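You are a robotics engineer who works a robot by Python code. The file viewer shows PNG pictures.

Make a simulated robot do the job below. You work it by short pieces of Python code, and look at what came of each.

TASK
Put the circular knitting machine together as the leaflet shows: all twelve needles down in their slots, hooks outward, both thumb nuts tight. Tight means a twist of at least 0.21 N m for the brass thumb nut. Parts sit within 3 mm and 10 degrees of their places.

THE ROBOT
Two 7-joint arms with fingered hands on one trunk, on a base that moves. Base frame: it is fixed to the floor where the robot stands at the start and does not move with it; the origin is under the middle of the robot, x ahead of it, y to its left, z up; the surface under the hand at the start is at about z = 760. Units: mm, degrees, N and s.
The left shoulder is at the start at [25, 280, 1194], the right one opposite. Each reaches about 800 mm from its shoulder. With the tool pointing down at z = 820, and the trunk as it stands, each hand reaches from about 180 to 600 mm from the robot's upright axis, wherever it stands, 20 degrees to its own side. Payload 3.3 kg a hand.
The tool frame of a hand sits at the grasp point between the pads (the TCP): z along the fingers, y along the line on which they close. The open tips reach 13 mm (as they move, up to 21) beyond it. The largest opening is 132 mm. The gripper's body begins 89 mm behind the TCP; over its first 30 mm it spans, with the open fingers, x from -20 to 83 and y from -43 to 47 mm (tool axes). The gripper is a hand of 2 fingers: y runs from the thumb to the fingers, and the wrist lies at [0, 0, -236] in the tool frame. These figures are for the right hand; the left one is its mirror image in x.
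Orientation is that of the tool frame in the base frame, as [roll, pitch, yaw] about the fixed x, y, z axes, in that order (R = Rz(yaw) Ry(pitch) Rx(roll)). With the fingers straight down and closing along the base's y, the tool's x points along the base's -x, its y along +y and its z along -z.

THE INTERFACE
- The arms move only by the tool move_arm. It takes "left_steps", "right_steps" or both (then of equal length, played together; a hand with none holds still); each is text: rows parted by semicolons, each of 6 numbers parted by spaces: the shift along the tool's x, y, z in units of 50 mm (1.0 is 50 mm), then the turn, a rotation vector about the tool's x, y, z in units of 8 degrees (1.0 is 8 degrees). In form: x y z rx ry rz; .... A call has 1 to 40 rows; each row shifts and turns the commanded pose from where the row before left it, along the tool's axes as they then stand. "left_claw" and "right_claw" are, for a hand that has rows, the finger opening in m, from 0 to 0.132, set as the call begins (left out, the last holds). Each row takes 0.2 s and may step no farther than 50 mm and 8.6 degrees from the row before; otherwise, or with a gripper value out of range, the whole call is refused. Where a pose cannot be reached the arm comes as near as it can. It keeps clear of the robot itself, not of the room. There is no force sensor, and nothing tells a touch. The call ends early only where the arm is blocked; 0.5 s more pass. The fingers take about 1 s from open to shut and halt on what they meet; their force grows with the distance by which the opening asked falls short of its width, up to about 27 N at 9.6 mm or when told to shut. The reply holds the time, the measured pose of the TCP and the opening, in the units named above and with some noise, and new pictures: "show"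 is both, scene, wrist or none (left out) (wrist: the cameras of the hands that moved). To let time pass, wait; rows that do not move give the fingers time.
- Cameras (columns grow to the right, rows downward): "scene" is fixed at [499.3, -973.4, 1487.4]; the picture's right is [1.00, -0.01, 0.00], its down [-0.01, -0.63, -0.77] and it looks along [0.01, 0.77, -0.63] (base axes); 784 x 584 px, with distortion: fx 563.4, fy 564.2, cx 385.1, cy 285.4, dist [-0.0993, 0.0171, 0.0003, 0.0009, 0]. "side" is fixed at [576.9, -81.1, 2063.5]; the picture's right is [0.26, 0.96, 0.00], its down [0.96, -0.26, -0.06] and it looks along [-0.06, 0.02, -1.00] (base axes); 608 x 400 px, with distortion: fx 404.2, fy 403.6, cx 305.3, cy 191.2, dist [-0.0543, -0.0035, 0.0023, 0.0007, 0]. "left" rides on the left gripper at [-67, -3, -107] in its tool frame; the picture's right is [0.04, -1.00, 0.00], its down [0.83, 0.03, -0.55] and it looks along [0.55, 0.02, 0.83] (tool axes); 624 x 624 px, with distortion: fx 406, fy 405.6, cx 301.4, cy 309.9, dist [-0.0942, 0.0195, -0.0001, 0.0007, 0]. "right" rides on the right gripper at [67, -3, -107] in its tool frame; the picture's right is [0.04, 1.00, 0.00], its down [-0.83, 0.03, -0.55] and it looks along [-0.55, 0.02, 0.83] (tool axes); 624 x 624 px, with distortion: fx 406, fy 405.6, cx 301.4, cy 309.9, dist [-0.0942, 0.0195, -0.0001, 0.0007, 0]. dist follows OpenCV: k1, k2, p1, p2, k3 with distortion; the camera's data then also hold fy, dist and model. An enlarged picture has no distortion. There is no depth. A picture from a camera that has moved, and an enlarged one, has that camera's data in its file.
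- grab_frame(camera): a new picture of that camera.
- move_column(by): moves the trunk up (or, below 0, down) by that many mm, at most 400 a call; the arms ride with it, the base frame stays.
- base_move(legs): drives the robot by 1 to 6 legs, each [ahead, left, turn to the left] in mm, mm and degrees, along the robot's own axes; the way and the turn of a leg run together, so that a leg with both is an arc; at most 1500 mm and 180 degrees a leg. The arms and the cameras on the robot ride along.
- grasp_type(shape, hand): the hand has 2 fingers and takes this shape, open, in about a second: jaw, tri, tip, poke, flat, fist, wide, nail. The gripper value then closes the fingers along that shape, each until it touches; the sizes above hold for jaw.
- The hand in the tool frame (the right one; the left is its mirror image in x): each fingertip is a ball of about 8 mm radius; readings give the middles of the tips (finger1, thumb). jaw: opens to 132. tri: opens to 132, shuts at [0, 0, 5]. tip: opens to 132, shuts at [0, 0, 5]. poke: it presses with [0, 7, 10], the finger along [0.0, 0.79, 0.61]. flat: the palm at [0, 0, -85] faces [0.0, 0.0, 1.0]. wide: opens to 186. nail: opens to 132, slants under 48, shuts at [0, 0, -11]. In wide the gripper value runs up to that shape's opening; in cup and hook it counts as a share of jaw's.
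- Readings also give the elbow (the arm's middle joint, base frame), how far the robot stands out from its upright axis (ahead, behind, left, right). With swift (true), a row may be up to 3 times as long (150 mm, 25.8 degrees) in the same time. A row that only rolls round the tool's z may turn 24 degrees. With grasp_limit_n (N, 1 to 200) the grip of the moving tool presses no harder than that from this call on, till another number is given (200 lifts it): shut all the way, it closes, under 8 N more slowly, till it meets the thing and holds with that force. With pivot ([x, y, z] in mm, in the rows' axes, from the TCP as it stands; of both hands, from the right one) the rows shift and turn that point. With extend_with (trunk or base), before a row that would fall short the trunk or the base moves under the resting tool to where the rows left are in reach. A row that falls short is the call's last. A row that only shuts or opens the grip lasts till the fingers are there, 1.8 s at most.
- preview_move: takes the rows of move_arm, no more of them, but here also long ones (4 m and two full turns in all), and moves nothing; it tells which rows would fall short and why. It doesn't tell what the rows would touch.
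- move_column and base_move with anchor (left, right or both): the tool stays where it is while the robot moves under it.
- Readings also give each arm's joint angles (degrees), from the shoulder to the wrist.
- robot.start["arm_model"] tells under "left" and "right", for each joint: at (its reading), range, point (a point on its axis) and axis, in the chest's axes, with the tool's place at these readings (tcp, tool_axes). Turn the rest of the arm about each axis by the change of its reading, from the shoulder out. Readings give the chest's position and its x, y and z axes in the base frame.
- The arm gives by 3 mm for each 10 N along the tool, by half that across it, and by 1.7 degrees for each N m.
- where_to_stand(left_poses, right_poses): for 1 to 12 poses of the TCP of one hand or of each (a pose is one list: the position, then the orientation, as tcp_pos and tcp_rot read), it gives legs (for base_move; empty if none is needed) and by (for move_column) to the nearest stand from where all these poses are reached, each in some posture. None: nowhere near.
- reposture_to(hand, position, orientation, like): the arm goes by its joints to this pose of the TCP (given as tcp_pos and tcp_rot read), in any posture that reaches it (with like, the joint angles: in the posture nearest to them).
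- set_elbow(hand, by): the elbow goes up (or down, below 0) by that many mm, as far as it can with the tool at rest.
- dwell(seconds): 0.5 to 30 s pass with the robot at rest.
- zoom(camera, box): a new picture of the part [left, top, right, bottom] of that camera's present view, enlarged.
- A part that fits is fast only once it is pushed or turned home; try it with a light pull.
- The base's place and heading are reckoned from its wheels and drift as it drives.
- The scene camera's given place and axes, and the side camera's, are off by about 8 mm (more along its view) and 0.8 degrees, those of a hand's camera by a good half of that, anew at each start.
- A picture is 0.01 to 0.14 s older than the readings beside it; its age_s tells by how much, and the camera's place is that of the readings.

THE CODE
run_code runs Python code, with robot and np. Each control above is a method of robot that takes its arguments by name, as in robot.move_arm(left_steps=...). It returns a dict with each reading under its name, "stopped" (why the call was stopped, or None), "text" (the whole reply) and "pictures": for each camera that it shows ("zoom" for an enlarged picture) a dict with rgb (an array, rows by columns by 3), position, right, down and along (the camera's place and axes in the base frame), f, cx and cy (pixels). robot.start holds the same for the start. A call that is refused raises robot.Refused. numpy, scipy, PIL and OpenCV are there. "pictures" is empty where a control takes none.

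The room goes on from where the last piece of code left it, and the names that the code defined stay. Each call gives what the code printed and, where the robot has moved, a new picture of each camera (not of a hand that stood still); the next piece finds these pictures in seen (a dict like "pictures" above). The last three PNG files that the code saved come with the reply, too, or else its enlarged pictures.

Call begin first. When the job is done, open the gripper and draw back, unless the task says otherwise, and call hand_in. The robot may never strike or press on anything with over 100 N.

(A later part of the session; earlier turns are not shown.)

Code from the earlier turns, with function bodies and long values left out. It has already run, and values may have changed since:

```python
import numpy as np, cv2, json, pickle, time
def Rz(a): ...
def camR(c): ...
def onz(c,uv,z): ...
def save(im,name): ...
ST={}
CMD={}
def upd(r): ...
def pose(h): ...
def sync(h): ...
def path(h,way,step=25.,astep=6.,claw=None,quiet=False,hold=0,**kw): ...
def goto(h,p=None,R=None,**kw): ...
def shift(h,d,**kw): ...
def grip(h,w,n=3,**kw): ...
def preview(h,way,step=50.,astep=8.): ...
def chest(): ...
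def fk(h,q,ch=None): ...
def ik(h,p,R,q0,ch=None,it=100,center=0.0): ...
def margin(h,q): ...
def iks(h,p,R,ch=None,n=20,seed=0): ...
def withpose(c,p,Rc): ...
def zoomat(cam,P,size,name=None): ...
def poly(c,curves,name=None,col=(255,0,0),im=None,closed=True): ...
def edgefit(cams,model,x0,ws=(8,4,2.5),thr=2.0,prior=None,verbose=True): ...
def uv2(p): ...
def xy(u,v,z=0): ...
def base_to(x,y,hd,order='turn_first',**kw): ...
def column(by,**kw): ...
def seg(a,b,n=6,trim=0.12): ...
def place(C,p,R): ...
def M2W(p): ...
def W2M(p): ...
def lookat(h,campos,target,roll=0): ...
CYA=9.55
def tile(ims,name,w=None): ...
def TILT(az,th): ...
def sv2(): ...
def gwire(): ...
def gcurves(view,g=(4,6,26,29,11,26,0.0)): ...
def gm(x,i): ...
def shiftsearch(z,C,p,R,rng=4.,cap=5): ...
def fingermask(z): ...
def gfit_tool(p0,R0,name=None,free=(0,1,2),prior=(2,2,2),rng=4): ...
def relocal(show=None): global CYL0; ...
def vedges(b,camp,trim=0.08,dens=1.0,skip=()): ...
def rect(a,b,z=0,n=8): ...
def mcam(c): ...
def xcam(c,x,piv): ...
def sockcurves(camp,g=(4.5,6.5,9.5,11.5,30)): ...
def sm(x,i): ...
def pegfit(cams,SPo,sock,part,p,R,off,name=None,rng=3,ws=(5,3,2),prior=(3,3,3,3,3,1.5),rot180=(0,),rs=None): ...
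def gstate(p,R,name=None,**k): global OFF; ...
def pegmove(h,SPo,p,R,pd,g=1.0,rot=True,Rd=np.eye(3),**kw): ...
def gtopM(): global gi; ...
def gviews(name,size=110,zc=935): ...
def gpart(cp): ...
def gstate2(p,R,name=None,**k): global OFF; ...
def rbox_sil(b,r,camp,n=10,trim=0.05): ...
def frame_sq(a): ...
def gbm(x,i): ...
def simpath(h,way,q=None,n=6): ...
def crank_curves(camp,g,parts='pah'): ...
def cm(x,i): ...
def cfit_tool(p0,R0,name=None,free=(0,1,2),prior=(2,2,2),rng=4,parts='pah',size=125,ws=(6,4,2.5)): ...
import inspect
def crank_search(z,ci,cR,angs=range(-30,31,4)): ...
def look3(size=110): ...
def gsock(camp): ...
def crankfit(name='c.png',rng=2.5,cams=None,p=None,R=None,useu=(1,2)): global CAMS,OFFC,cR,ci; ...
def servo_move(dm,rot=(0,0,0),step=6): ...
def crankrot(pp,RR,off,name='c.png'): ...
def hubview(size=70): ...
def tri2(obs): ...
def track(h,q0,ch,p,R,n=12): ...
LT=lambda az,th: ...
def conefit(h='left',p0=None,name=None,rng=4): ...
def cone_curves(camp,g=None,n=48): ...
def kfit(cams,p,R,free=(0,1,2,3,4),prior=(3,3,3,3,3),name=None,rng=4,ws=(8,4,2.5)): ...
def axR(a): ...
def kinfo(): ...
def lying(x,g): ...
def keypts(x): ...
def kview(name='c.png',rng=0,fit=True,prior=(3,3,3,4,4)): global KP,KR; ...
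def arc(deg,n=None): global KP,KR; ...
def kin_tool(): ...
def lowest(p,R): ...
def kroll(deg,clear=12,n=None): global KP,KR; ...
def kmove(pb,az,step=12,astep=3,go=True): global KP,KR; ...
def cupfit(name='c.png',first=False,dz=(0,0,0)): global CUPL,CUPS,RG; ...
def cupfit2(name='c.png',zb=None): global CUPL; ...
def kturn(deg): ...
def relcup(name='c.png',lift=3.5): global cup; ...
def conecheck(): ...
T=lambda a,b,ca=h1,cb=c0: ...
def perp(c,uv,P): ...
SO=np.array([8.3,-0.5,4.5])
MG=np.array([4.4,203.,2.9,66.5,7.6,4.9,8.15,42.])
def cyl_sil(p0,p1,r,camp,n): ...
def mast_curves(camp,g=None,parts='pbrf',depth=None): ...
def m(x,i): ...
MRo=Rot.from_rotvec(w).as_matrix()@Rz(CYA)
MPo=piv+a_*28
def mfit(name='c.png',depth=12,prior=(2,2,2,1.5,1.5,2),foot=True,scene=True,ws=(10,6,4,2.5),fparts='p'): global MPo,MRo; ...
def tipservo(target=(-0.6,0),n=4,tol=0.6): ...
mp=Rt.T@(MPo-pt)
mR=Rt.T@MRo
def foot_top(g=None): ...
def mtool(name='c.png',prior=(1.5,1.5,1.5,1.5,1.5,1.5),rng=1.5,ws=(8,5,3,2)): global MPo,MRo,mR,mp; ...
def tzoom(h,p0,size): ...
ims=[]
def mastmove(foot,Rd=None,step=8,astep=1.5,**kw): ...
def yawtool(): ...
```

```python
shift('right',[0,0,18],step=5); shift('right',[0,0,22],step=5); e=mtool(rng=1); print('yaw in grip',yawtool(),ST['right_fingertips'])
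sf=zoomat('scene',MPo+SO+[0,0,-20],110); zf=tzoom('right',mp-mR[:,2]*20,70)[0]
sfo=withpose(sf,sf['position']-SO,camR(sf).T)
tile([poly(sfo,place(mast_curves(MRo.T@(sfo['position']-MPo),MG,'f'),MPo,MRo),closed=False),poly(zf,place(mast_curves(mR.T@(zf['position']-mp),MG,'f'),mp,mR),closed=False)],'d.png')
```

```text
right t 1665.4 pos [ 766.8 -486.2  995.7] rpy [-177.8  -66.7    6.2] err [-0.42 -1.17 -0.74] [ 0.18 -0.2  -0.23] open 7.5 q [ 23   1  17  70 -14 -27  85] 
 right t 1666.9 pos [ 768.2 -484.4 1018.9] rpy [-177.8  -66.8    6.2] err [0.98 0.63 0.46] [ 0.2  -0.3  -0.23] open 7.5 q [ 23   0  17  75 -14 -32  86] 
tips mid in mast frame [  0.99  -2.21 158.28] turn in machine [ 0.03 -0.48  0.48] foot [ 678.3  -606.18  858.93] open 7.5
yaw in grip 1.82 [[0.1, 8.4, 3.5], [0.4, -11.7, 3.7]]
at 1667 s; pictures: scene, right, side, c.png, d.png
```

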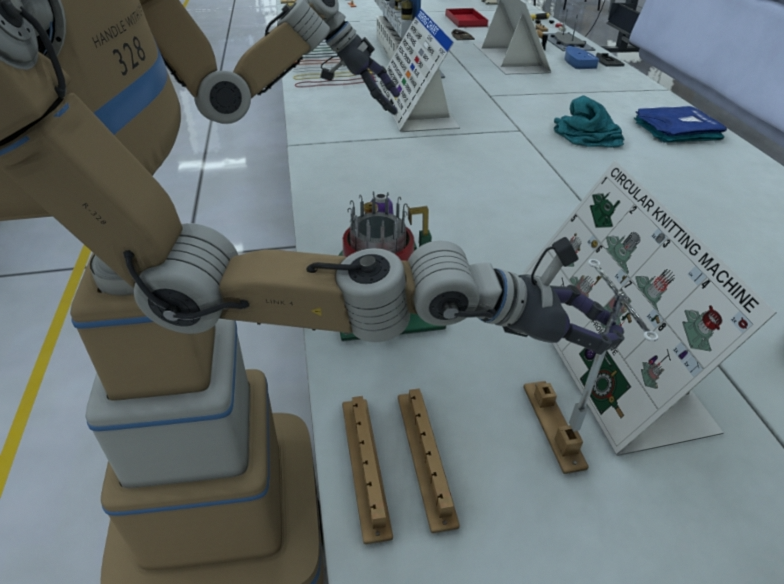

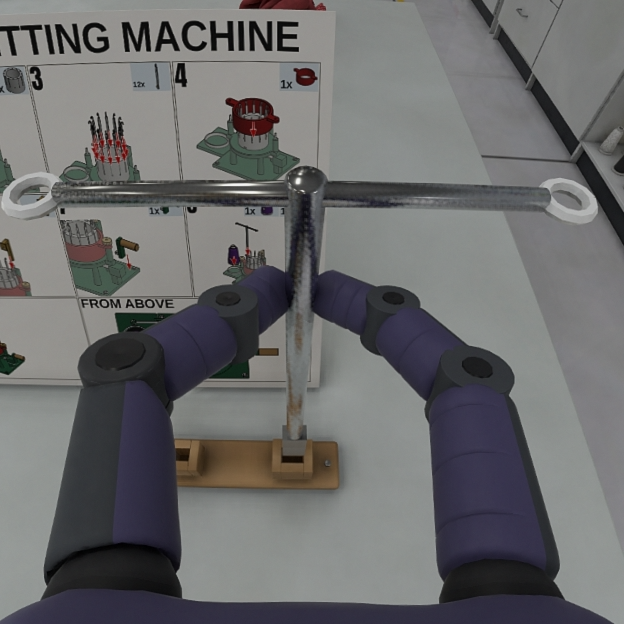

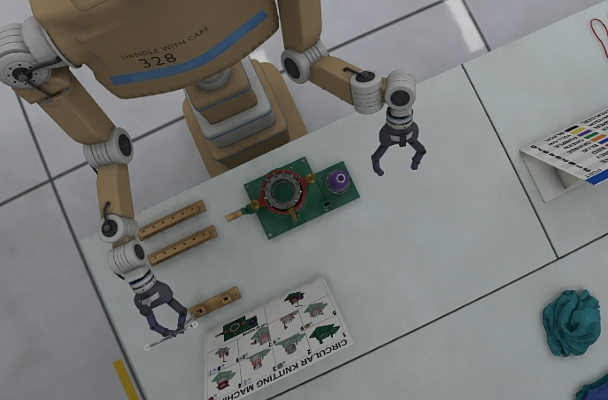

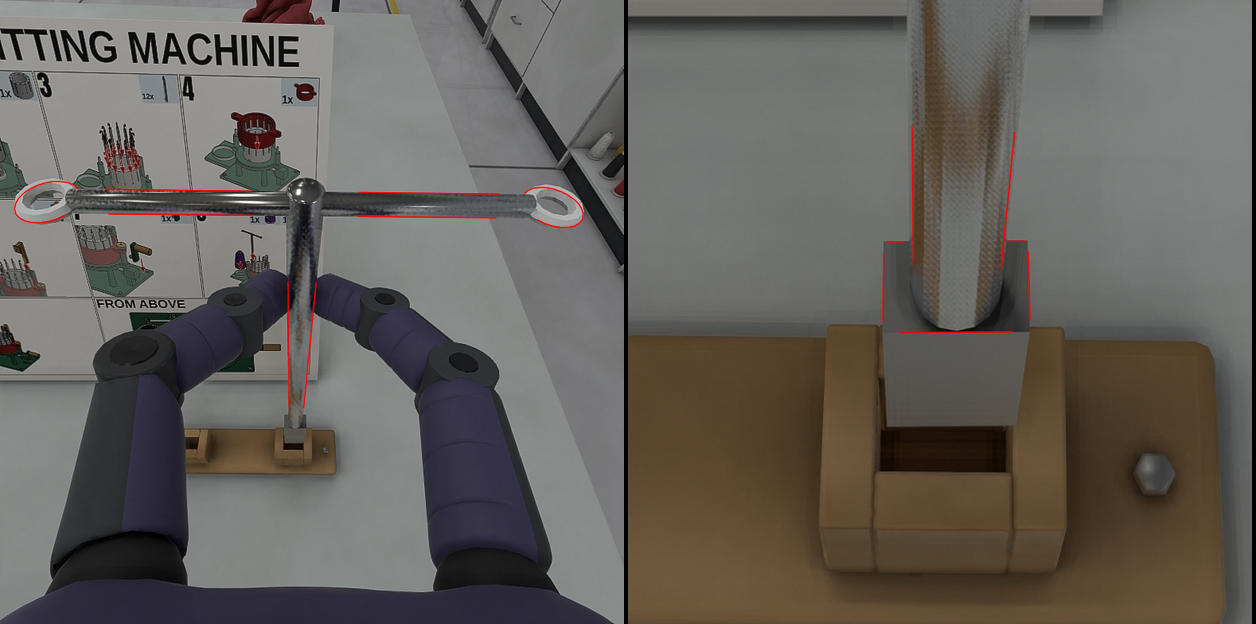

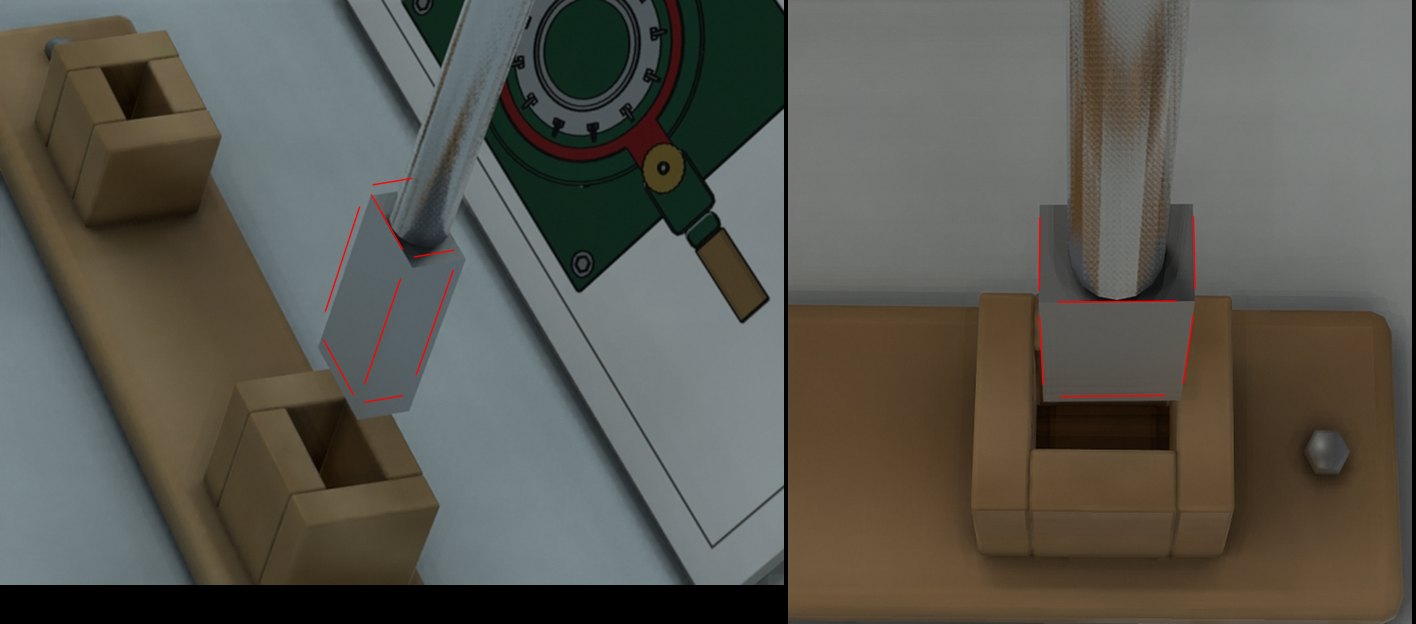

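```python
MG[7]=44.
column(30); e=mtool(None,rng=1)
for v_ in (-120,):
    b=xy(10,v_); base_to(b[0],b[1],ST['robot x, y, heading'][2],order='move_first'); e=mtool(None,rng=1); print('yaw in grip',yawtool())
print(uv2(ST['right_elbow']),uv2(pose('left')[0]))
```

```text
chest [86.2, -236.5, 1391.7] None
tips mid in mast frame [  1.06  -2.25 158.22] turn in machine [-0.1  -0.35  0.36] foot [ 678.95 -607.29  887.79] open 7.5
base [30.3, -112.3, 8.3] None [661.0, 300.0, 428.0, 397.0]
tips mid in mast frame [  1.14  -2.41 158.3 ] turn in machine [-0.18 -0.88 -0.32] foot [ 646.74 -476.57  888.81] open 7.4
yaw in grip 1.21
[ 168.88 -381.21 1142.2 ] [ 514.27  213.88 1074.5 ]
at 1670 s; pictures: scene, right, left, side, 3382_zoom.png, 3384_zoom.png, 3385_zoom.png
```

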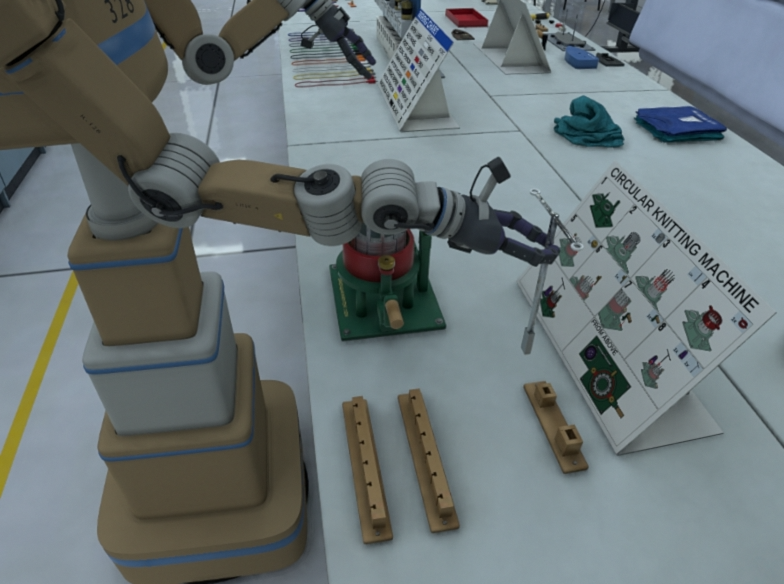

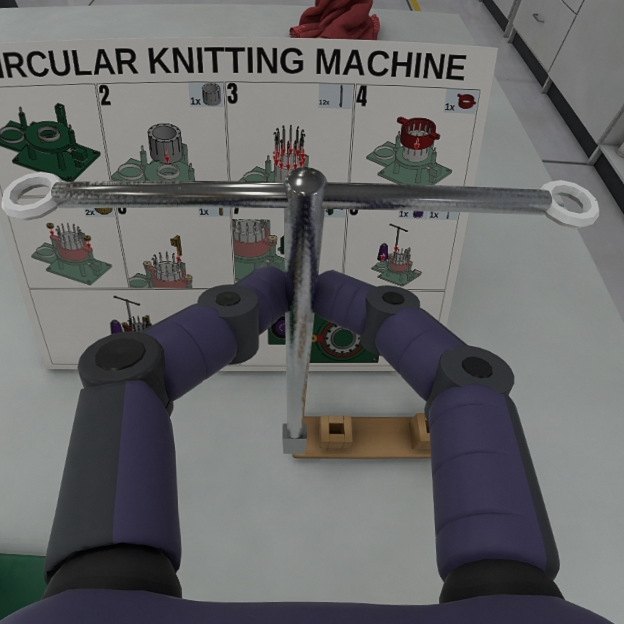

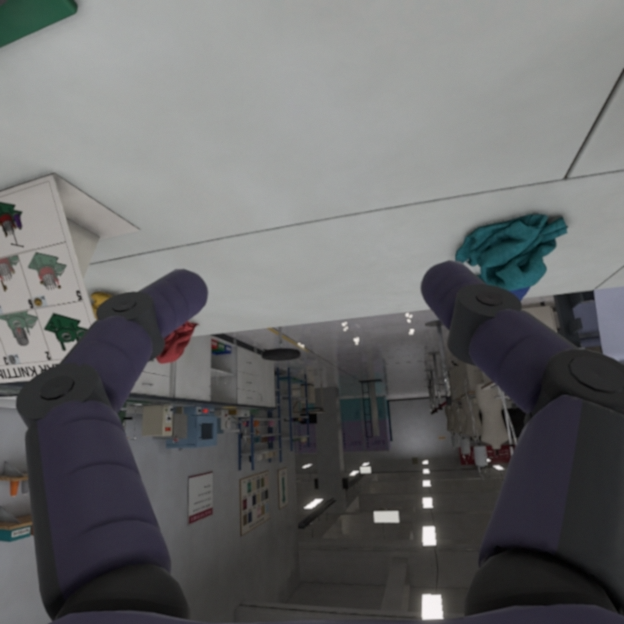

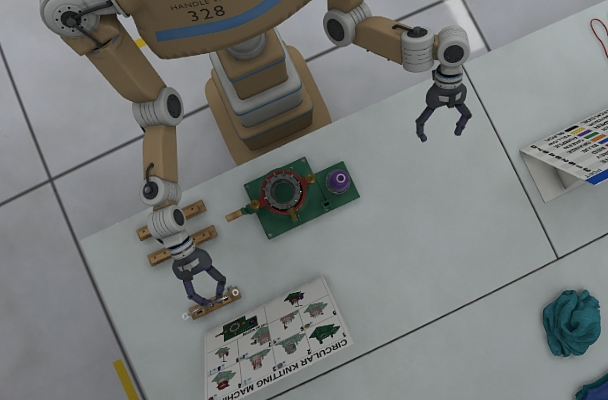

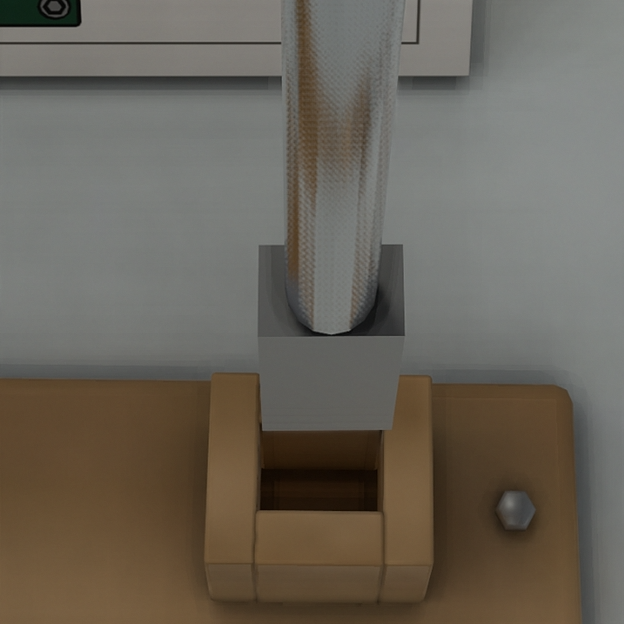

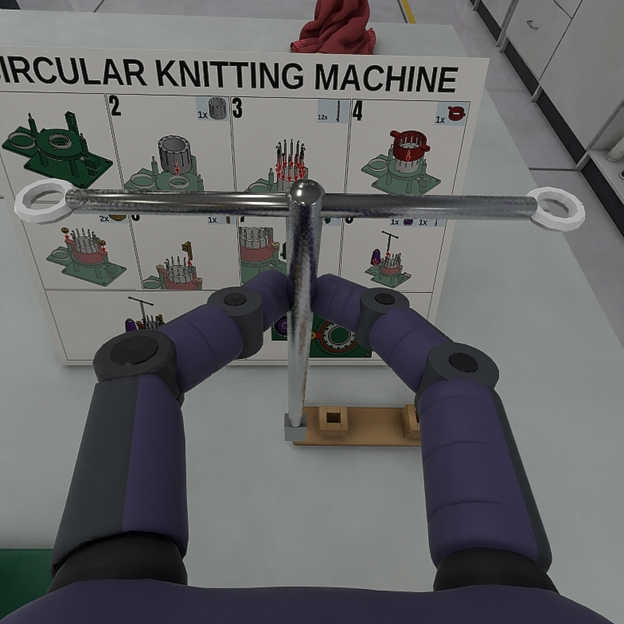

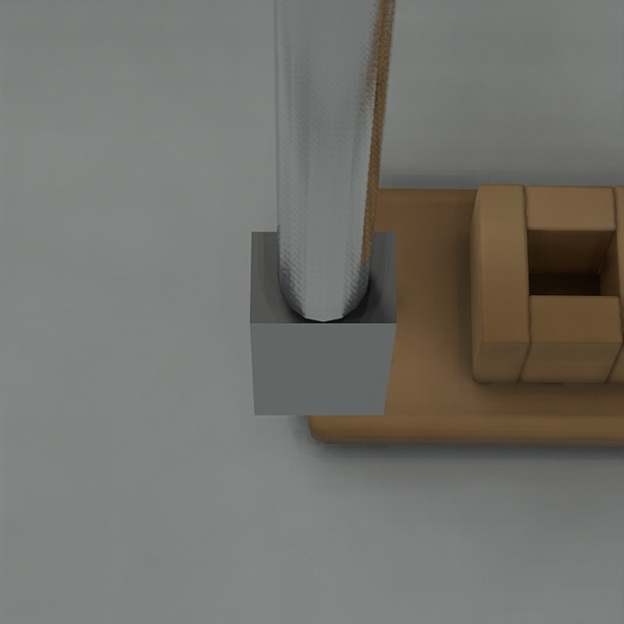

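```python
b=xy(-12,250); base_to(b[0],b[1],ST['robot x, y, heading'][2],order='move_first'); e=mtool(None,rng=1); print('yaw in grip',yawtool(),W2M(MPo))
```

```text
base [-54.1, 238.7, 8.3] None [661.0, 297.0, 428.0, 398.0]
tips mid in mast frame [  0.96  -2.56 158.45] turn in machine [ 0.23 -0.94 -0.26] foot [ 624.09 -110.29  889.78] open 7.4
yaw in grip 1.17 [160.03 101.55 889.78]
at 1673 s; pictures: scene, right, left, side, 3388_zoom.png, 3389_zoom.png
```

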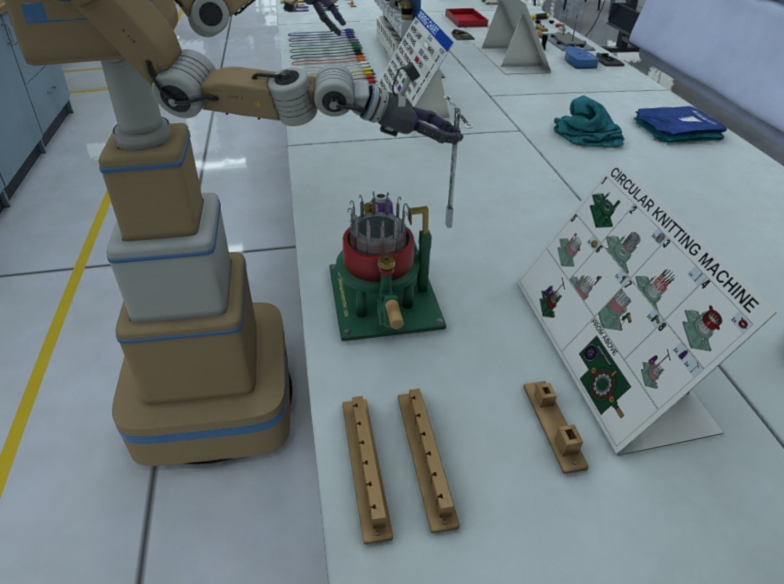

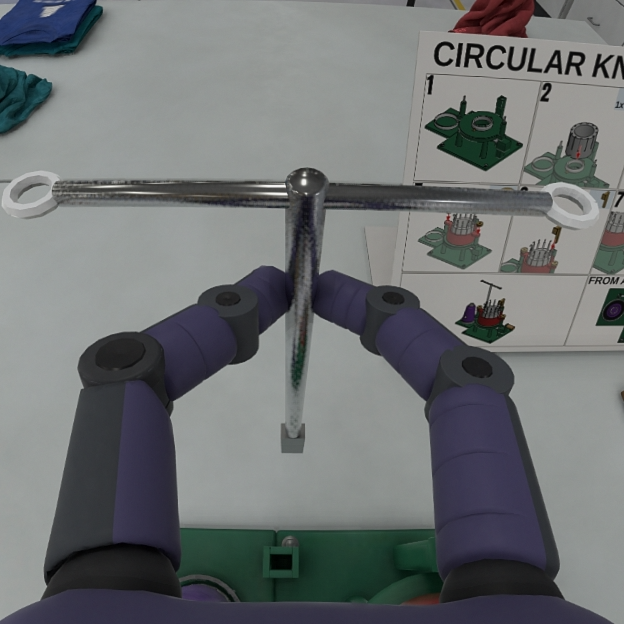

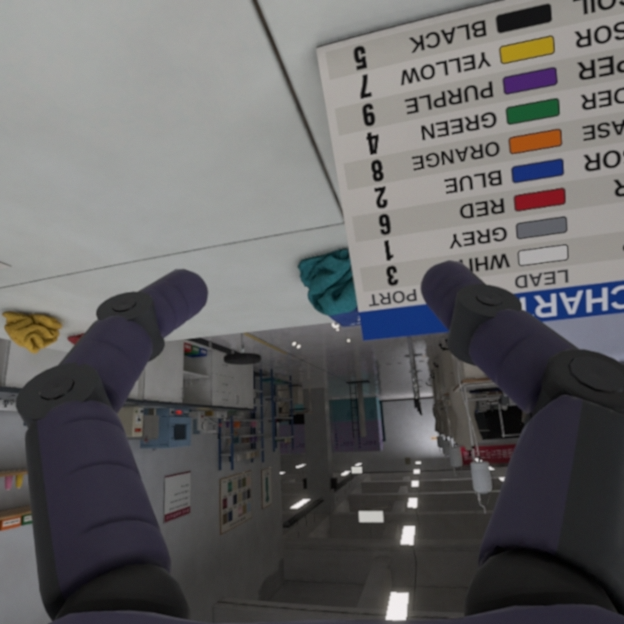

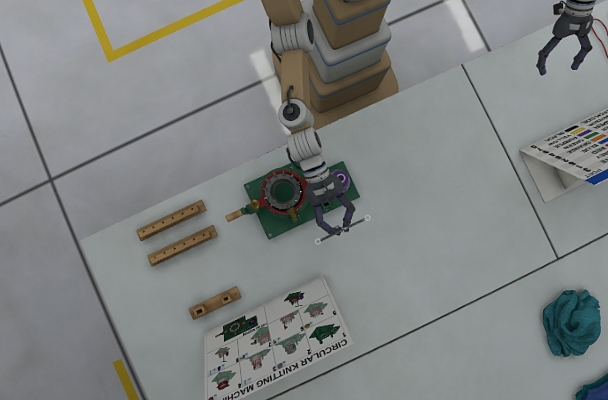

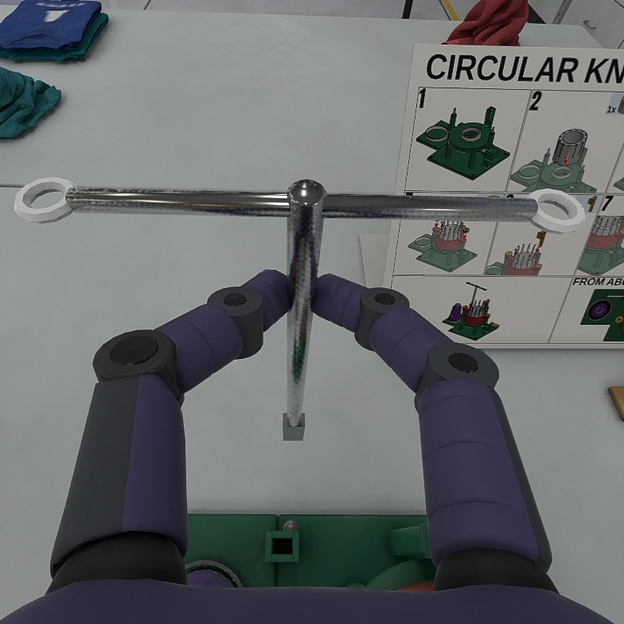

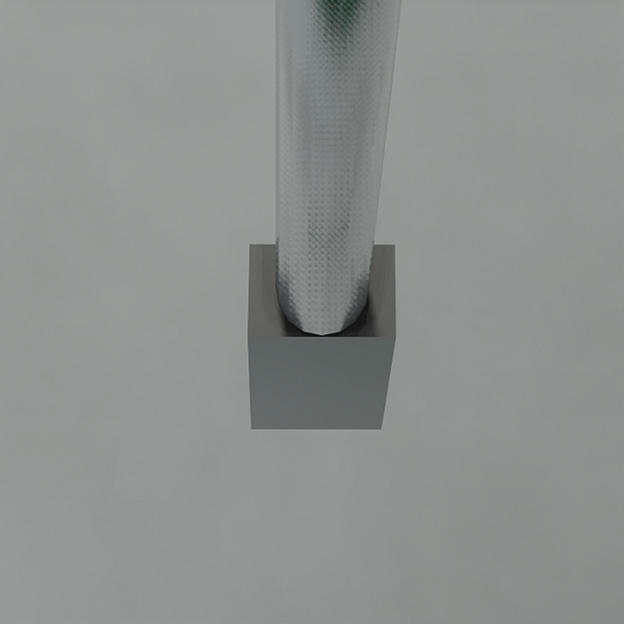

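```python
zs=zoomat('right',M2W([85.5,105,800]),60); save(zs['rgb'],'c.png')
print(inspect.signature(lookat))
MS=np.array([85.5,105,804.])
for cp in ([150,390,900],[170,400,930],[120,420,930]):
  for rl in (0,):
    p,R=lookat('left',M2W(cp),M2W(MS+[0,0,30]),rl)
    r=track('left',ST['left_joint angles'],chest(),p,R,n=24); print(cp,W2M(p).round(),np.round(r[0]),np.round(r[1:],1),margin('left',r[0]).min().round(),np.round(iks('left',p,R,n=8)[:2]))
```

```text
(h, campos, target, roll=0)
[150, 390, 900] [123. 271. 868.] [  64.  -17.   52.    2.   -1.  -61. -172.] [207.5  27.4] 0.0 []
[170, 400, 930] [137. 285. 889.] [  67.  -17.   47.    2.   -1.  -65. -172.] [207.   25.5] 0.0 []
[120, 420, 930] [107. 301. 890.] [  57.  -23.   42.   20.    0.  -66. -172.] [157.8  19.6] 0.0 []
at 1673 s; pictures: c.png
```

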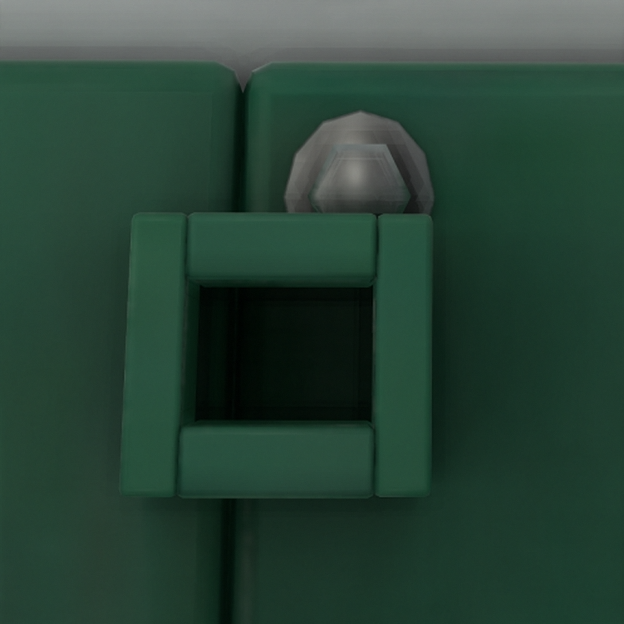

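```python
P={k:W2M(onz(zs,np.array(v,float),804)) for k,v in dict(i1=(186,283),i2=(376,283),i3=(181,423),i4=(374,423),o1=(130,213),o2=(434,214),o3=(119,497),o4=(432,497)).items()}
for k,v in P.items(): print(k,v)
def sock_top(g): 
    a,b,A,B=g; return [seg([a,-b,0],[a,b,0],10),seg([-a,-b,0],[-a,b,0],10),seg([-a,b,0],[a,b,0],8),seg([-a,-b,0],[a,-b,0],8),seg([A,-B,0],[A,B,0],12),seg([-A,-B,0],[-A,B,0],12),seg([-A,B,0],[A,B,0],12),seg([-A,-B,0],[A,-B,0],12)]
cen=np.mean([P[k] for k in ('o1','o2','o3','o4')],0)
def m(x,i): return place(sock_top(x[3:7]),M2W(cen+[x[0],x[1],0]),Rz(CYA+x[2]))
x=edgefit([zs],m,np.r_[0,0,0,5.7,8.7,11.3,14.2],ws=(8,5,3),thr=0.6,prior=[1,1,2,1,1,1,1])
SG=x[3:7]; MSW=M2W(cen+[x[0],x[1],0]); MSA=CYA+x[2]; print(W2M(MSW),x[2],SG)
save(poly(zs,m(x,0),closed=False),'c.png')
```

```text
i1 [ 87.45 116.6  804.  ]
i2 [ 87.31  99.55 804.  ]
i3 [ 76.99 116.67 804.  ]
i4 [ 76.84  99.68 804.  ]
o1 [ 92.87 121.85 804.  ]
o2 [ 92.58  94.31 804.  ]
o3 [ 71.67 121.87 804.  ]
o4 [ 71.42  94.6  804.  ]
fit [ 0.01  0.05 -0.67  5.47  8.28 10.67 13.62] n 89 med 0.32
[ 82.14 108.21 804.  ] -0.6736312449903729 [ 5.47  8.28 10.67 13.62]
at 1673 s; pictures: c.png
```

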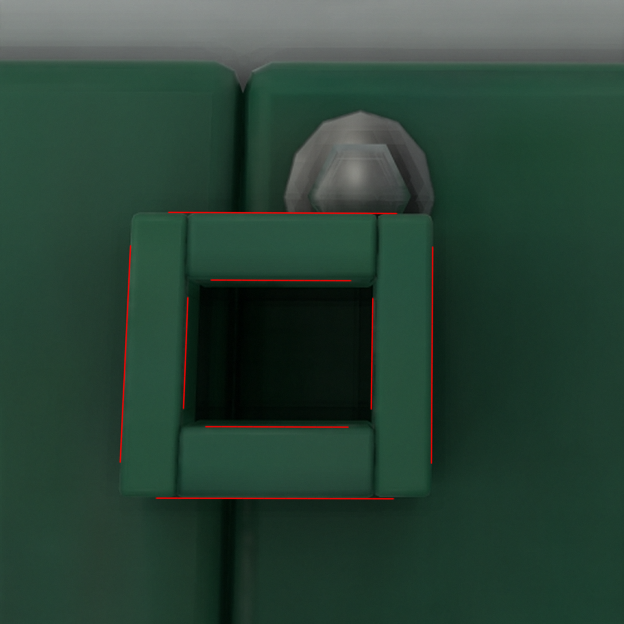

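```python
ch=(chest()[0]+[0,0,-40],chest()[1]); res=[]
for cp in ([20,640,1000],[40,560,980],[60,520,1000],[70,480,1000],[50,560,1050],[80,500,1060]):
  for rl in (0,45,-45,90,-90,135,180):
    p,R=lookat('left',M2W(cp),M2W(MS+[0,0,10]),rl)
    r=track('left',ST['left_joint angles'],ch,p,R,n=12)
    if r[1]<1: print(cp,rl,uv2(p).round(),np.round(r[0]),margin('left',r[0]).min().round())
    else:
        s_=iks('left',p,R,ch=ch,n=4)
        if s_: print('   other posture',cp,rl,np.round(s_[0]))
```

```text
[20, 640, 1000] 0 [501. 312. 955.] [  43.  -22.   34.   56.  -10.  -91. -172.] 0.0
[20, 640, 1000] 45 [503. 311. 956.] [  23.  -14.   20.   75.  -58.  -59. -158.] 9.0
[20, 640, 1000] 90 [505. 311. 959.] [  17.   16.  -26.   74.  -28.   -1. -172.] 0.0
[20, 640, 1000] 135 [504. 310. 961.] [  37.    8.  -71.   22.   19.   61. -172.] 0.0
[40, 560, 980] 45 [520. 232. 934.] [  28.  -12.   -2.   60.  -37.  -46. -160.] 11.0
[40, 560, 980] 90 [522. 231. 937.] [  27.    6.  -40.   57.  -17.    4. -172.] 0.0
[60, 520, 1000] 45 [535. 195. 946.] [  37.  -14.  -10.   49.  -30.  -45. -159.] 9.0
[60, 520, 1000] 90 [537. 194. 948.] [  34.    1.  -44.   51.  -18.   -1. -172.] 0.0
[70, 480, 1000] 45 [543. 157. 941.] [  46.  -19.  -13.   31.  -22.  -39. -164.] 4.0
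[70, 480, 1000] 90 [544. 156. 944.] [  40.   -6.  -48.   37.  -15.    2. -172.] 0.0
[50, 560, 1050] 0 [525. 239. 989.] [  59.  -22.   20.   29.    1.  -80. -166.] 1.0
[50, 560, 1050] 45 [527. 238. 990.] [  33.  -14.   -3.   68.  -41.  -63. -154.] 9.0
[50, 560, 1050] 90 [528. 237. 992.] [  27.    8.  -33.   74.  -27.  -18. -172.] 0.0
[50, 560, 1050] 135 [527. 236. 994.] [  45.   12.  -83.   41.   14.   37. -172.] 0.0
[80, 500, 1060] 45 [550. 183. 991.] [  45.  -19.   -9.   48.  -25.  -58. -166.] 4.0
[80, 500, 1060] 90 [551. 181. 993.] [  39.    1.  -41.   58.  -26.  -16. -172.] 0.0
at 1673 s; pictures: none, as the robot has not moved
```

```python
mastmove(np.r_[MSW[:2],MPo[2]],Rz(MSA),step=8); e=mtool(None,rng=1); print('yaw in grip',yawtool(),W2M(MPo)-W2M(MSW))
column(-30)
p,R=lookat('left',M2W([40,560,980]),M2W(MS+[0,0,10]),45)
way=[(p,R)]; t=preview('left',way); print(t)
if 'every row' in t: path('left',way,claw=132)
e=mtool(None,rng=1); print('yaw in grip',yawtool(),W2M(MPo)-W2M(MSW))
zl=zoomat('left',MSW+[0,0,10],110); zr=zoomat('right',MSW+[0,0,15],60)
tile([zl['rgb'],zr['rgb']],'c.png')
```

```text
right t 1675.5 pos [ 552.8  -12.2 1048.4] rpy [-179.1  -65.9    6.7] err [-0.55 -0.72 -1.58] [-0.2  -0.05 -0.19] open 7.4 q [ 12 -12  29  96 -21 -41  79] 
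tips mid in mast frame [  1.2   -2.5  158.31] turn in machine [-0.42  1.01 -1.02] foot [ 542.54 -105.05  888.37] open 7.4
yaw in grip 1.0 [-3.69 -1.83 84.37]
chest [-52.3, 242.3, 1364.4] None
left hand would fall short: row 1, 2, 3, 4, 5, 6, 7, 8, 9, 10, 11, 12 (row 1: the arm would meet the robot's body; short by 30.0 mm and 7.0 degrees; another posture of the arm reaches the last pose; with extend_with the robot looks for a place from which the rows are in reach)
left fingertips at the last pose, as now bent (base frame): [[444.0, 316.0, 902.0], [510.0, 316.0, 959.0]]
tips mid in mast frame [  1.17  -2.4  158.4 ] turn in machine [-0.24 -0.16 -0.97] foot [ 545.8  -103.68  857.94] open 7.4
yaw in grip 1.06 [-0.43 -0.45 53.94]
at 1677 s; pictures: scene, right, left, side, c.png
```

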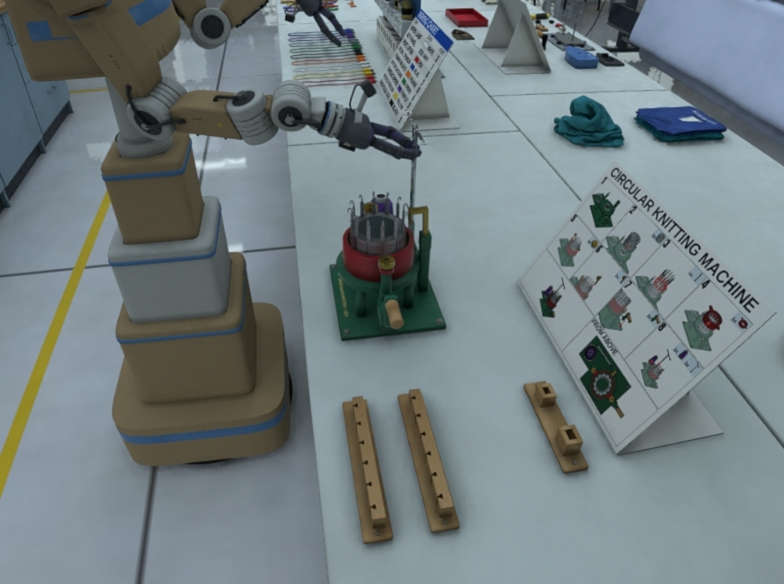

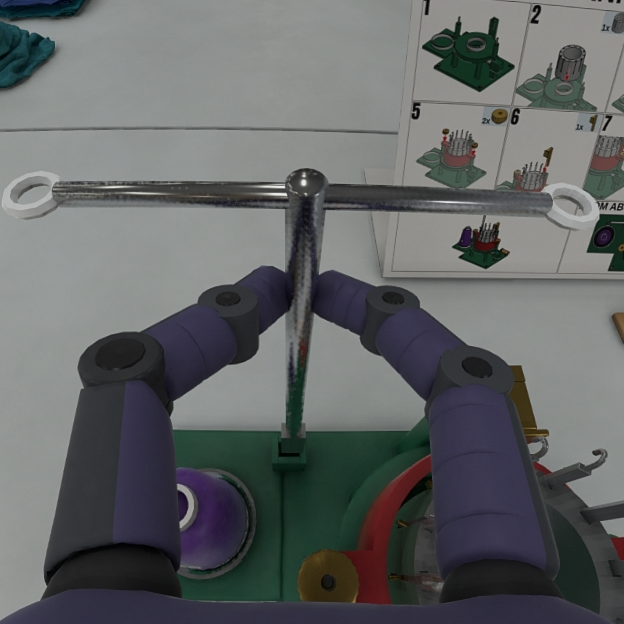

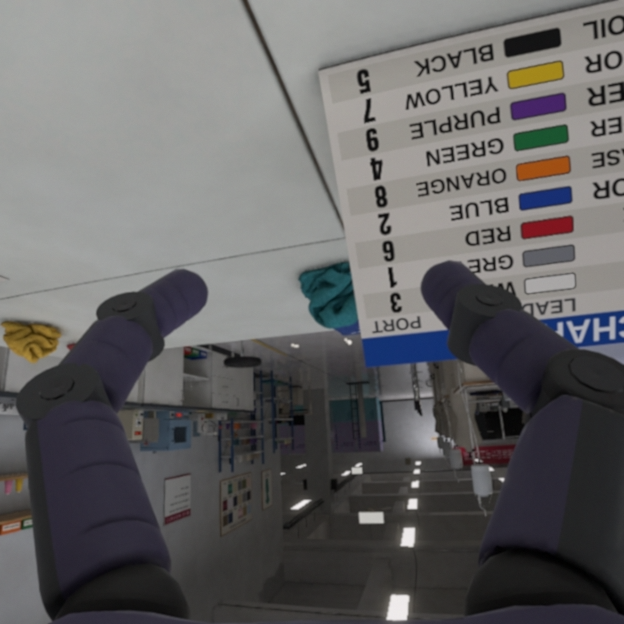

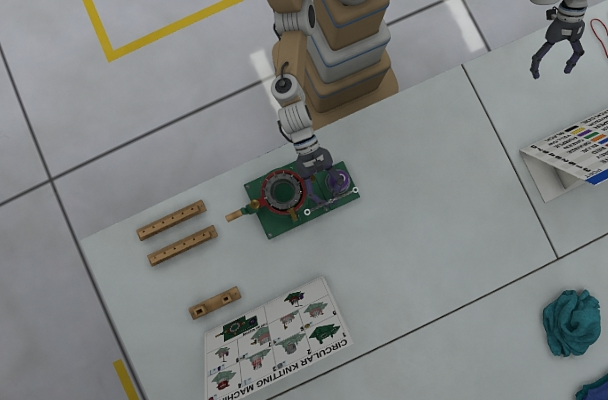

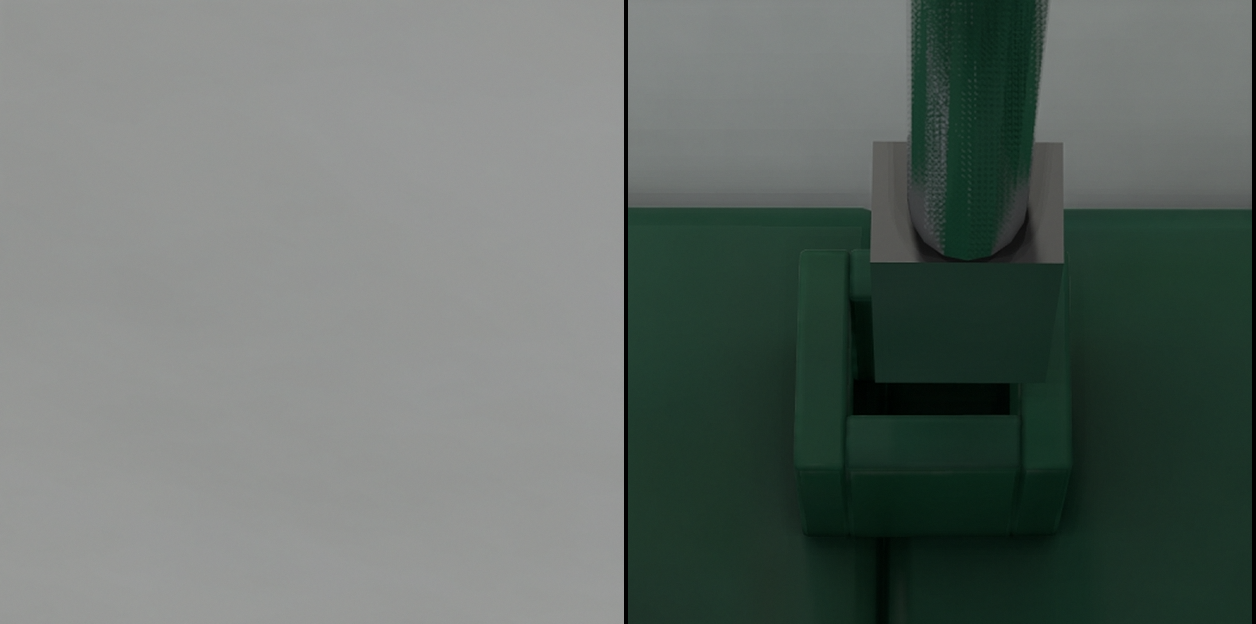

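```python
print(ST['left_joint angles'],uv2(ST['left_elbow']))
p0,R0=pose('left'); sync('left')
cands=[]
for cp in ([40,560,980],[40,620,1000],[30,680,1000]):
  for rl in (45,70):
    p,R=lookat('left',M2W(cp),M2W(MS+[0,0,10]),rl)
    for via in ([(xy(540,560,1020),TILT(CYA,65))],[(xy(520,580,980),TILT(CYA,60)),(xy(540,480,960),R)]):
        t=preview('left',via+[(p,R)]); print(cp,rl,len(via),t[:150].replace('\n',' '))
        if 'every row' in t: cands.append(via+[(p,R)])
```

```text
[23.8, -12.0, 23.0, 110.1, 35.3, -95.0, -162.4] [ 150.4   473.96 1110.2 ]
[40, 560, 980] 45 1 left hand would fall short: row 1, 2, 3, 4, 5, 6, 7, 8, 9, 10, 11, 12, 13, 14, 15, 16, 17 (row 1: the arm would meet the robot's body; short by 14.0 m
[40, 560, 980] 45 2 left hand would fall short: row 1, 2, 3, 4, 5, 6, 7, 8, 9, 10, 11, 12, 13, 14, 15, 16, 17, 23 (row 1: the arm would meet the robot's body; short by 18
[40, 560, 980] 70 1 left hand would fall short: row 1, 2, 3, 4, 5, 6, 7, 8, 9, 10, 11, 12, 13, 14, 15, 16, 17, 18 (row 1: the arm would meet the robot's body; short by 14
[40, 560, 980] 70 2 left hand would fall short: row 1, 2, 3, 4, 5, 6, 7, 8, 9, 10, 11, 12, 13, 14, 15, 16, 17, 18, 19, 25 (row 1: the arm would meet the robot's body; sho
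[40, 620, 1000] 45 1 left hand would fall short: row 1, 2, 3, 4, 5, 6, 7, 8, 9, 10, 11, 12, 13, 14, 15, 16, 17 (row 1: the arm would meet the robot's body; short by 14.0 m
[40, 620, 1000] 45 2 left hand would fall short: row 1, 2, 3, 4, 5, 6, 7, 8, 9, 10, 11, 12, 13, 14, 15, 16, 17 (row 1: the arm would meet the robot's body; short by 18.0 m
[40, 620, 1000] 70 1 left hand would fall short: row 1, 2, 3, 4, 5, 6, 7, 8, 9, 10, 11, 12, 13, 14, 15, 16, 17, 18 (row 1: the arm would meet the robot's body; short by 14
[40, 620, 1000] 70 2 left hand would fall short: row 1, 2, 3, 4, 5, 6, 7, 8, 9, 10, 11, 12, 13, 14, 15, 16, 17, 18, 19 (row 1: the arm would meet the robot's body; short b
[30, 680, 1000] 45 1 left hand would fall short: row 1, 2, 3, 4, 5, 6, 7, 8, 9, 10, 11, 12, 13, 14, 15, 16, 17 (row 1: the arm would meet the robot's body; short by 14.0 m
[30, 680, 1000] 45 2 left hand would fall short: row 1, 2, 3, 4, 5, 6, 7, 8, 9, 10, 11, 12, 13, 14, 15, 16, 17 (row 1: the arm would meet the robot's body; short by 18.0 m
[30, 680, 1000] 70 1 left hand would fall short: row 1, 2, 3, 4, 5, 6, 7, 8, 9, 10, 11, 12, 13, 14, 15, 16, 17, 18 (row 1: the arm would meet the robot's body; short by 14
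[30, 680, 1000] 70 2 left hand would fall short: row 1, 2, 3, 4, 5, 6, 7, 8, 9, 10, 11, 12, 13, 14, 15, 16, 17, 18 (row 1: the arm would meet the robot's body; short by 18
at 1677 s; pictures: scene, side
```

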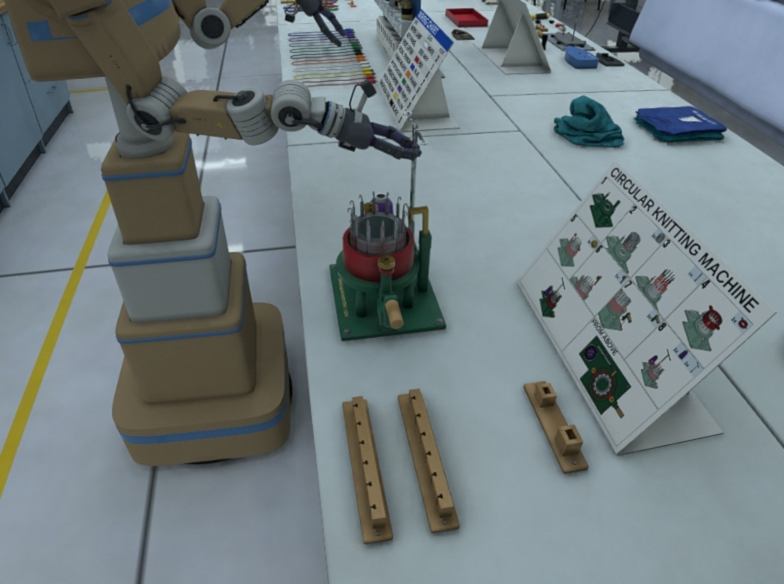

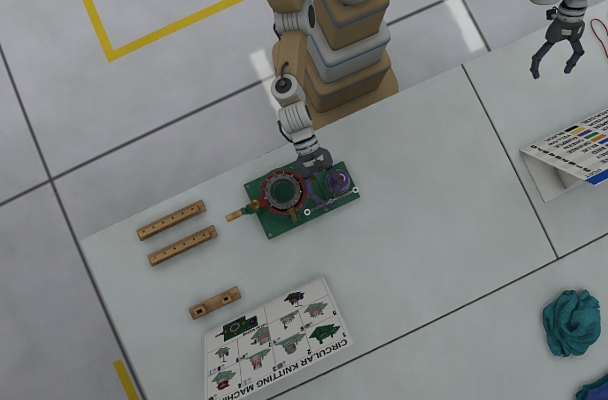

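```python
r=upd(robot.set_elbow(hand='left',by=50)); sync('left'); print(r['text'][:300]); print(ST['left_joint angles'],uv2(ST['left_elbow']))
cands=[]
for cp in ([40,560,980],[40,620,1000],[30,680,1000]):
  for rl in (45,70):
    p,R=lookat('left',M2W(cp),M2W(MS+[0,0,10]),rl)
    for via in ([],[(xy(540,560,1020),TILT(CYA,65))]):
        t=preview('left',via+[(p,R)]); print(cp,rl,len(via),t[:150].replace('\n',' '))
        if 'every row' in t: cands.append(via+[(p,R)])
```

```text
clock: 1677.0
left_tcp_pos: [384.3, 652.9, 1043.9]
left_tcp_rot: [-178.2, -40.2, -7.1]
left_opening: 70.5
left_shape: jaw
left_fingertips: [[-0.4, 42.9, 5.5], [0.0, -43.3, 5.0]]
left_joint angles: [24.0, -12.0, 23.1, 109.9, 35.3, -94.9, -162.4]
left_elbow: [64.7, 493.5, 1111.9]
left hand out of reac
[24.0, -12.0, 23.1, 109.9, 35.3, -94.9, -162.4] [ 148.17  475.16 1111.9 ]
[40, 560, 980] 45 0 left hand would fall short: row 1, 2, 3, 4, 5, 6, 7, 8, 9, 10, 11, 12 (row 1: the arm would meet the robot's body; short by 30.0 mm and 7.0 degrees; a
[40, 560, 980] 45 1 left hand would fall short: row 1, 2, 3, 4, 5, 6, 7, 8, 9, 10, 11, 12, 13, 14, 15, 16, 17 (row 1: the arm would meet the robot's body; short by 14.0 m
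[40, 560, 980] 70 0 left hand would fall short: row 1, 2, 3, 4, 5, 6, 7, 8, 9, 10, 11, 12, 13, 14 (row 1: the arm would meet the robot's body; short by 26.0 mm and 8.0 de
[40, 560, 980] 70 1 left hand would fall short: row 1, 2, 3, 4, 5, 6, 7, 8, 9, 10, 11, 12, 13, 14, 15, 16, 17, 18 (row 1: the arm would meet the robot's body; short by 14
[40, 620, 1000] 45 0 left hand would fall short: row 1, 2, 3, 4, 5, 6, 7, 8, 9, 10, 11, 12 (row 1: the arm would meet the robot's body; short by 25.0 mm and 7.0 degrees; a
[40, 620, 1000] 45 1 left hand would fall short: row 1, 2, 3, 4, 5, 6, 7, 8, 9, 10, 11, 12, 13, 14, 15, 16, 17 (row 1: the arm would meet the robot's body; short by 14.0 m
[40, 620, 1000] 70 0 left hand would fall short: row 1, 2, 3, 4, 5, 6, 7, 8, 9, 10, 11, 12, 13, 14 (row 1: the arm would meet the robot's body; short by 22.0 mm and 8.0 de
[40, 620, 1000] 70 1 left hand would fall short: row 1, 2, 3, 4, 5, 6, 7, 8, 9, 10, 11, 12, 13, 14, 15, 16, 17, 18 (row 1: the arm would meet the robot's body; short by 14
[30, 680, 1000] 45 0 left hand would fall short: row 1, 2, 3, 4, 5, 6, 7, 8, 9, 10, 11, 12 (row 1: the arm would meet the robot's body; short by 20.0 mm and 7.0 degrees; a
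[30, 680, 1000] 45 1 left hand would fall short: row 1, 2, 3, 4, 5, 6, 7, 8, 9, 10, 11, 12, 13, 14, 15, 16, 17 (row 1: the arm would meet the robot's body; short by 14.0 m
[30, 680, 1000] 70 0 left hand would fall short: row 1, 2, 3, 4, 5, 6, 7, 8, 9, 10, 11, 12, 13, 14 (row 1: the arm would meet the robot's body; short by 17.0 mm and 8.0 de
[30, 680, 1000] 70 1 left hand would fall short: row 1, 2, 3, 4, 5, 6, 7, 8, 9, 10, 11, 12, 13, 14, 15, 16, 17, 18 (row 1: the arm would meet the robot's body; short by 14
at 1677 s; pictures: scene, side
```

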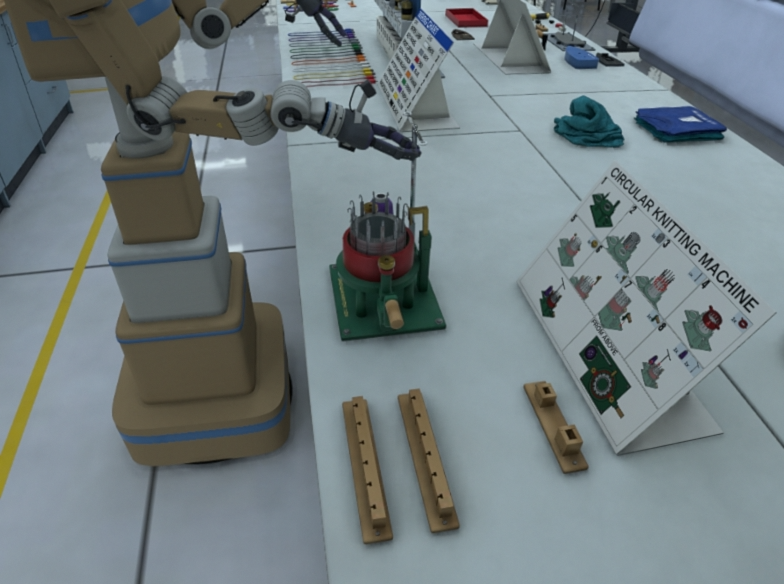

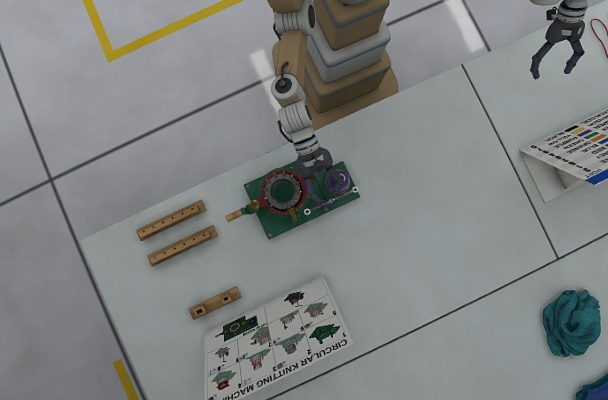

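```python
print(r['text'][280:700])
q0=ST['left_joint angles']
for cp,rl in (([40,600,1000],45),([40,600,1000],20),([40,600,1000],0)):
    p,R=lookat('left',M2W(cp),M2W(MS+[0,0,10]),rl)
    for seed in ([30,20,-40,70,0,-50,-150],[45,30,-70,70,20,-50,-120],[70,35,-110,70,50,-40,-100]):
        s_=ik('left',p,R,np.array(seed,float)); print(cp,rl,np.round(s_[0]),np.round(s_[1:],1),margin('left',s_[0]).min().round())
```

```text
eft hand out of reach, approached as far as the arm can: row 1
right_tcp_pos: [552.7, -10.9, 1017.6]
right_tcp_rot: [-179.1, -65.9, 6.7]
right_opening: 7.4
right_shape: jaw
right_fingertips: [[0.1, 8.4, 3.5], [0.4, -11.7, 3.7]]
right_joint angles: [12.6, -12.8, 30.2, 96.1, -22.1, -41.0, 77.4]
right_elbow: [80.1, 30.5, 1088.3]
trunk travel left (down, up): [-644.0, 117.0]
robot x, y, heading: [-54.0, 238.5, 8.3]
stand
[40, 600, 1000] 45 [  31.    0.  -13.   64.  -47.  -39. -139.] [0. 0.] 23.0
[40, 600, 1000] 45 [  43.   16.  -52.   67.  -38.  -19. -107.] [0. 0.] 39.0
[40, 600, 1000] 45 [  69.   20. -107.   70.  -12.   -6.  -68.] [0. 0.] 40.0
[40, 600, 1000] 20 [  41.  -10.    9.   46.  -51.  -61. -137.] [0. 0.] 13.0
[40, 600, 1000] 20 [  50.    2.  -26.   40.  -59.  -32. -106.] [0. 0.] 25.0
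[40, 600, 1000] 20 [ 69.  12. -93.  52. -37.   7. -57.] [0. 0.] 35.0
[40, 600, 1000] 0 [  55.  -11.   23.   20.  -31.  -68. -146.] [0. 0.] 12.0
[40, 600, 1000] 0 [  61.   -8.   18.    8.  -34.  -60. -143.] [0. 0.] 6.0
[40, 600, 1000] 0 [  73.   -7. -120.   16.  -34.   46.  -32.] [0. 0.] 14.0
at 1677 s; pictures: none, as the robot has not moved
```

```python
p,R=lookat('left',M2W([40,600,1000]),M2W(MS+[0,0,10]),45)
qt=ik('left',p,R,np.array([48,20,-62,68,-32,-15,-98.]))[0]
for s_ in np.linspace(0,1,9):
    q_=np.array(q0)*(1-s_)+qt*s_; pp_,RR_=fk('left',q_); print(np.round(q_),uv2(pp_).round(),RR_[:,2].round(2))
```

```text
[  24.  -12.   23.  110.   35.  -95. -162.] [ 488.  578. 1048.] [ 0.65 -0.05 -0.76]
[  27.   -8.   12.  105.   27.  -85. -154.] [ 546.  563. 1088.] [ 0.7   0.07 -0.71]
[  30.   -4.    1.   99.   18.  -75. -147.] [ 596.  526. 1130.] [ 0.79  0.14 -0.6 ]
[  33.   -1.   -9.   94.   10.  -65. -139.] [ 631.  468. 1162.] [ 0.87  0.11 -0.47]
[  36.    3.  -20.   89.    1.  -55. -131.] [ 646.  397. 1173.] [ 0.93 -0.   -0.37]
[  39.    7.  -31.   83.   -7.  -45. -123.] [ 640.  327. 1154.] [ 0.93 -0.16 -0.34]
[  42.   11.  -42.   78.  -16.  -35. -115.] [ 614.  275. 1104.] [ 0.86 -0.33 -0.39]
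[  45.   15.  -53.   73.  -24.  -25. -107.] [ 572.  254. 1033.] [ 0.73 -0.46 -0.51]
[ 48.  18. -64.  68. -33. -15. -99.] [520. 272. 953.] [ 0.54 -0.52 -0.66]
at 1677 s; pictures: none, as the robot has not moved
```

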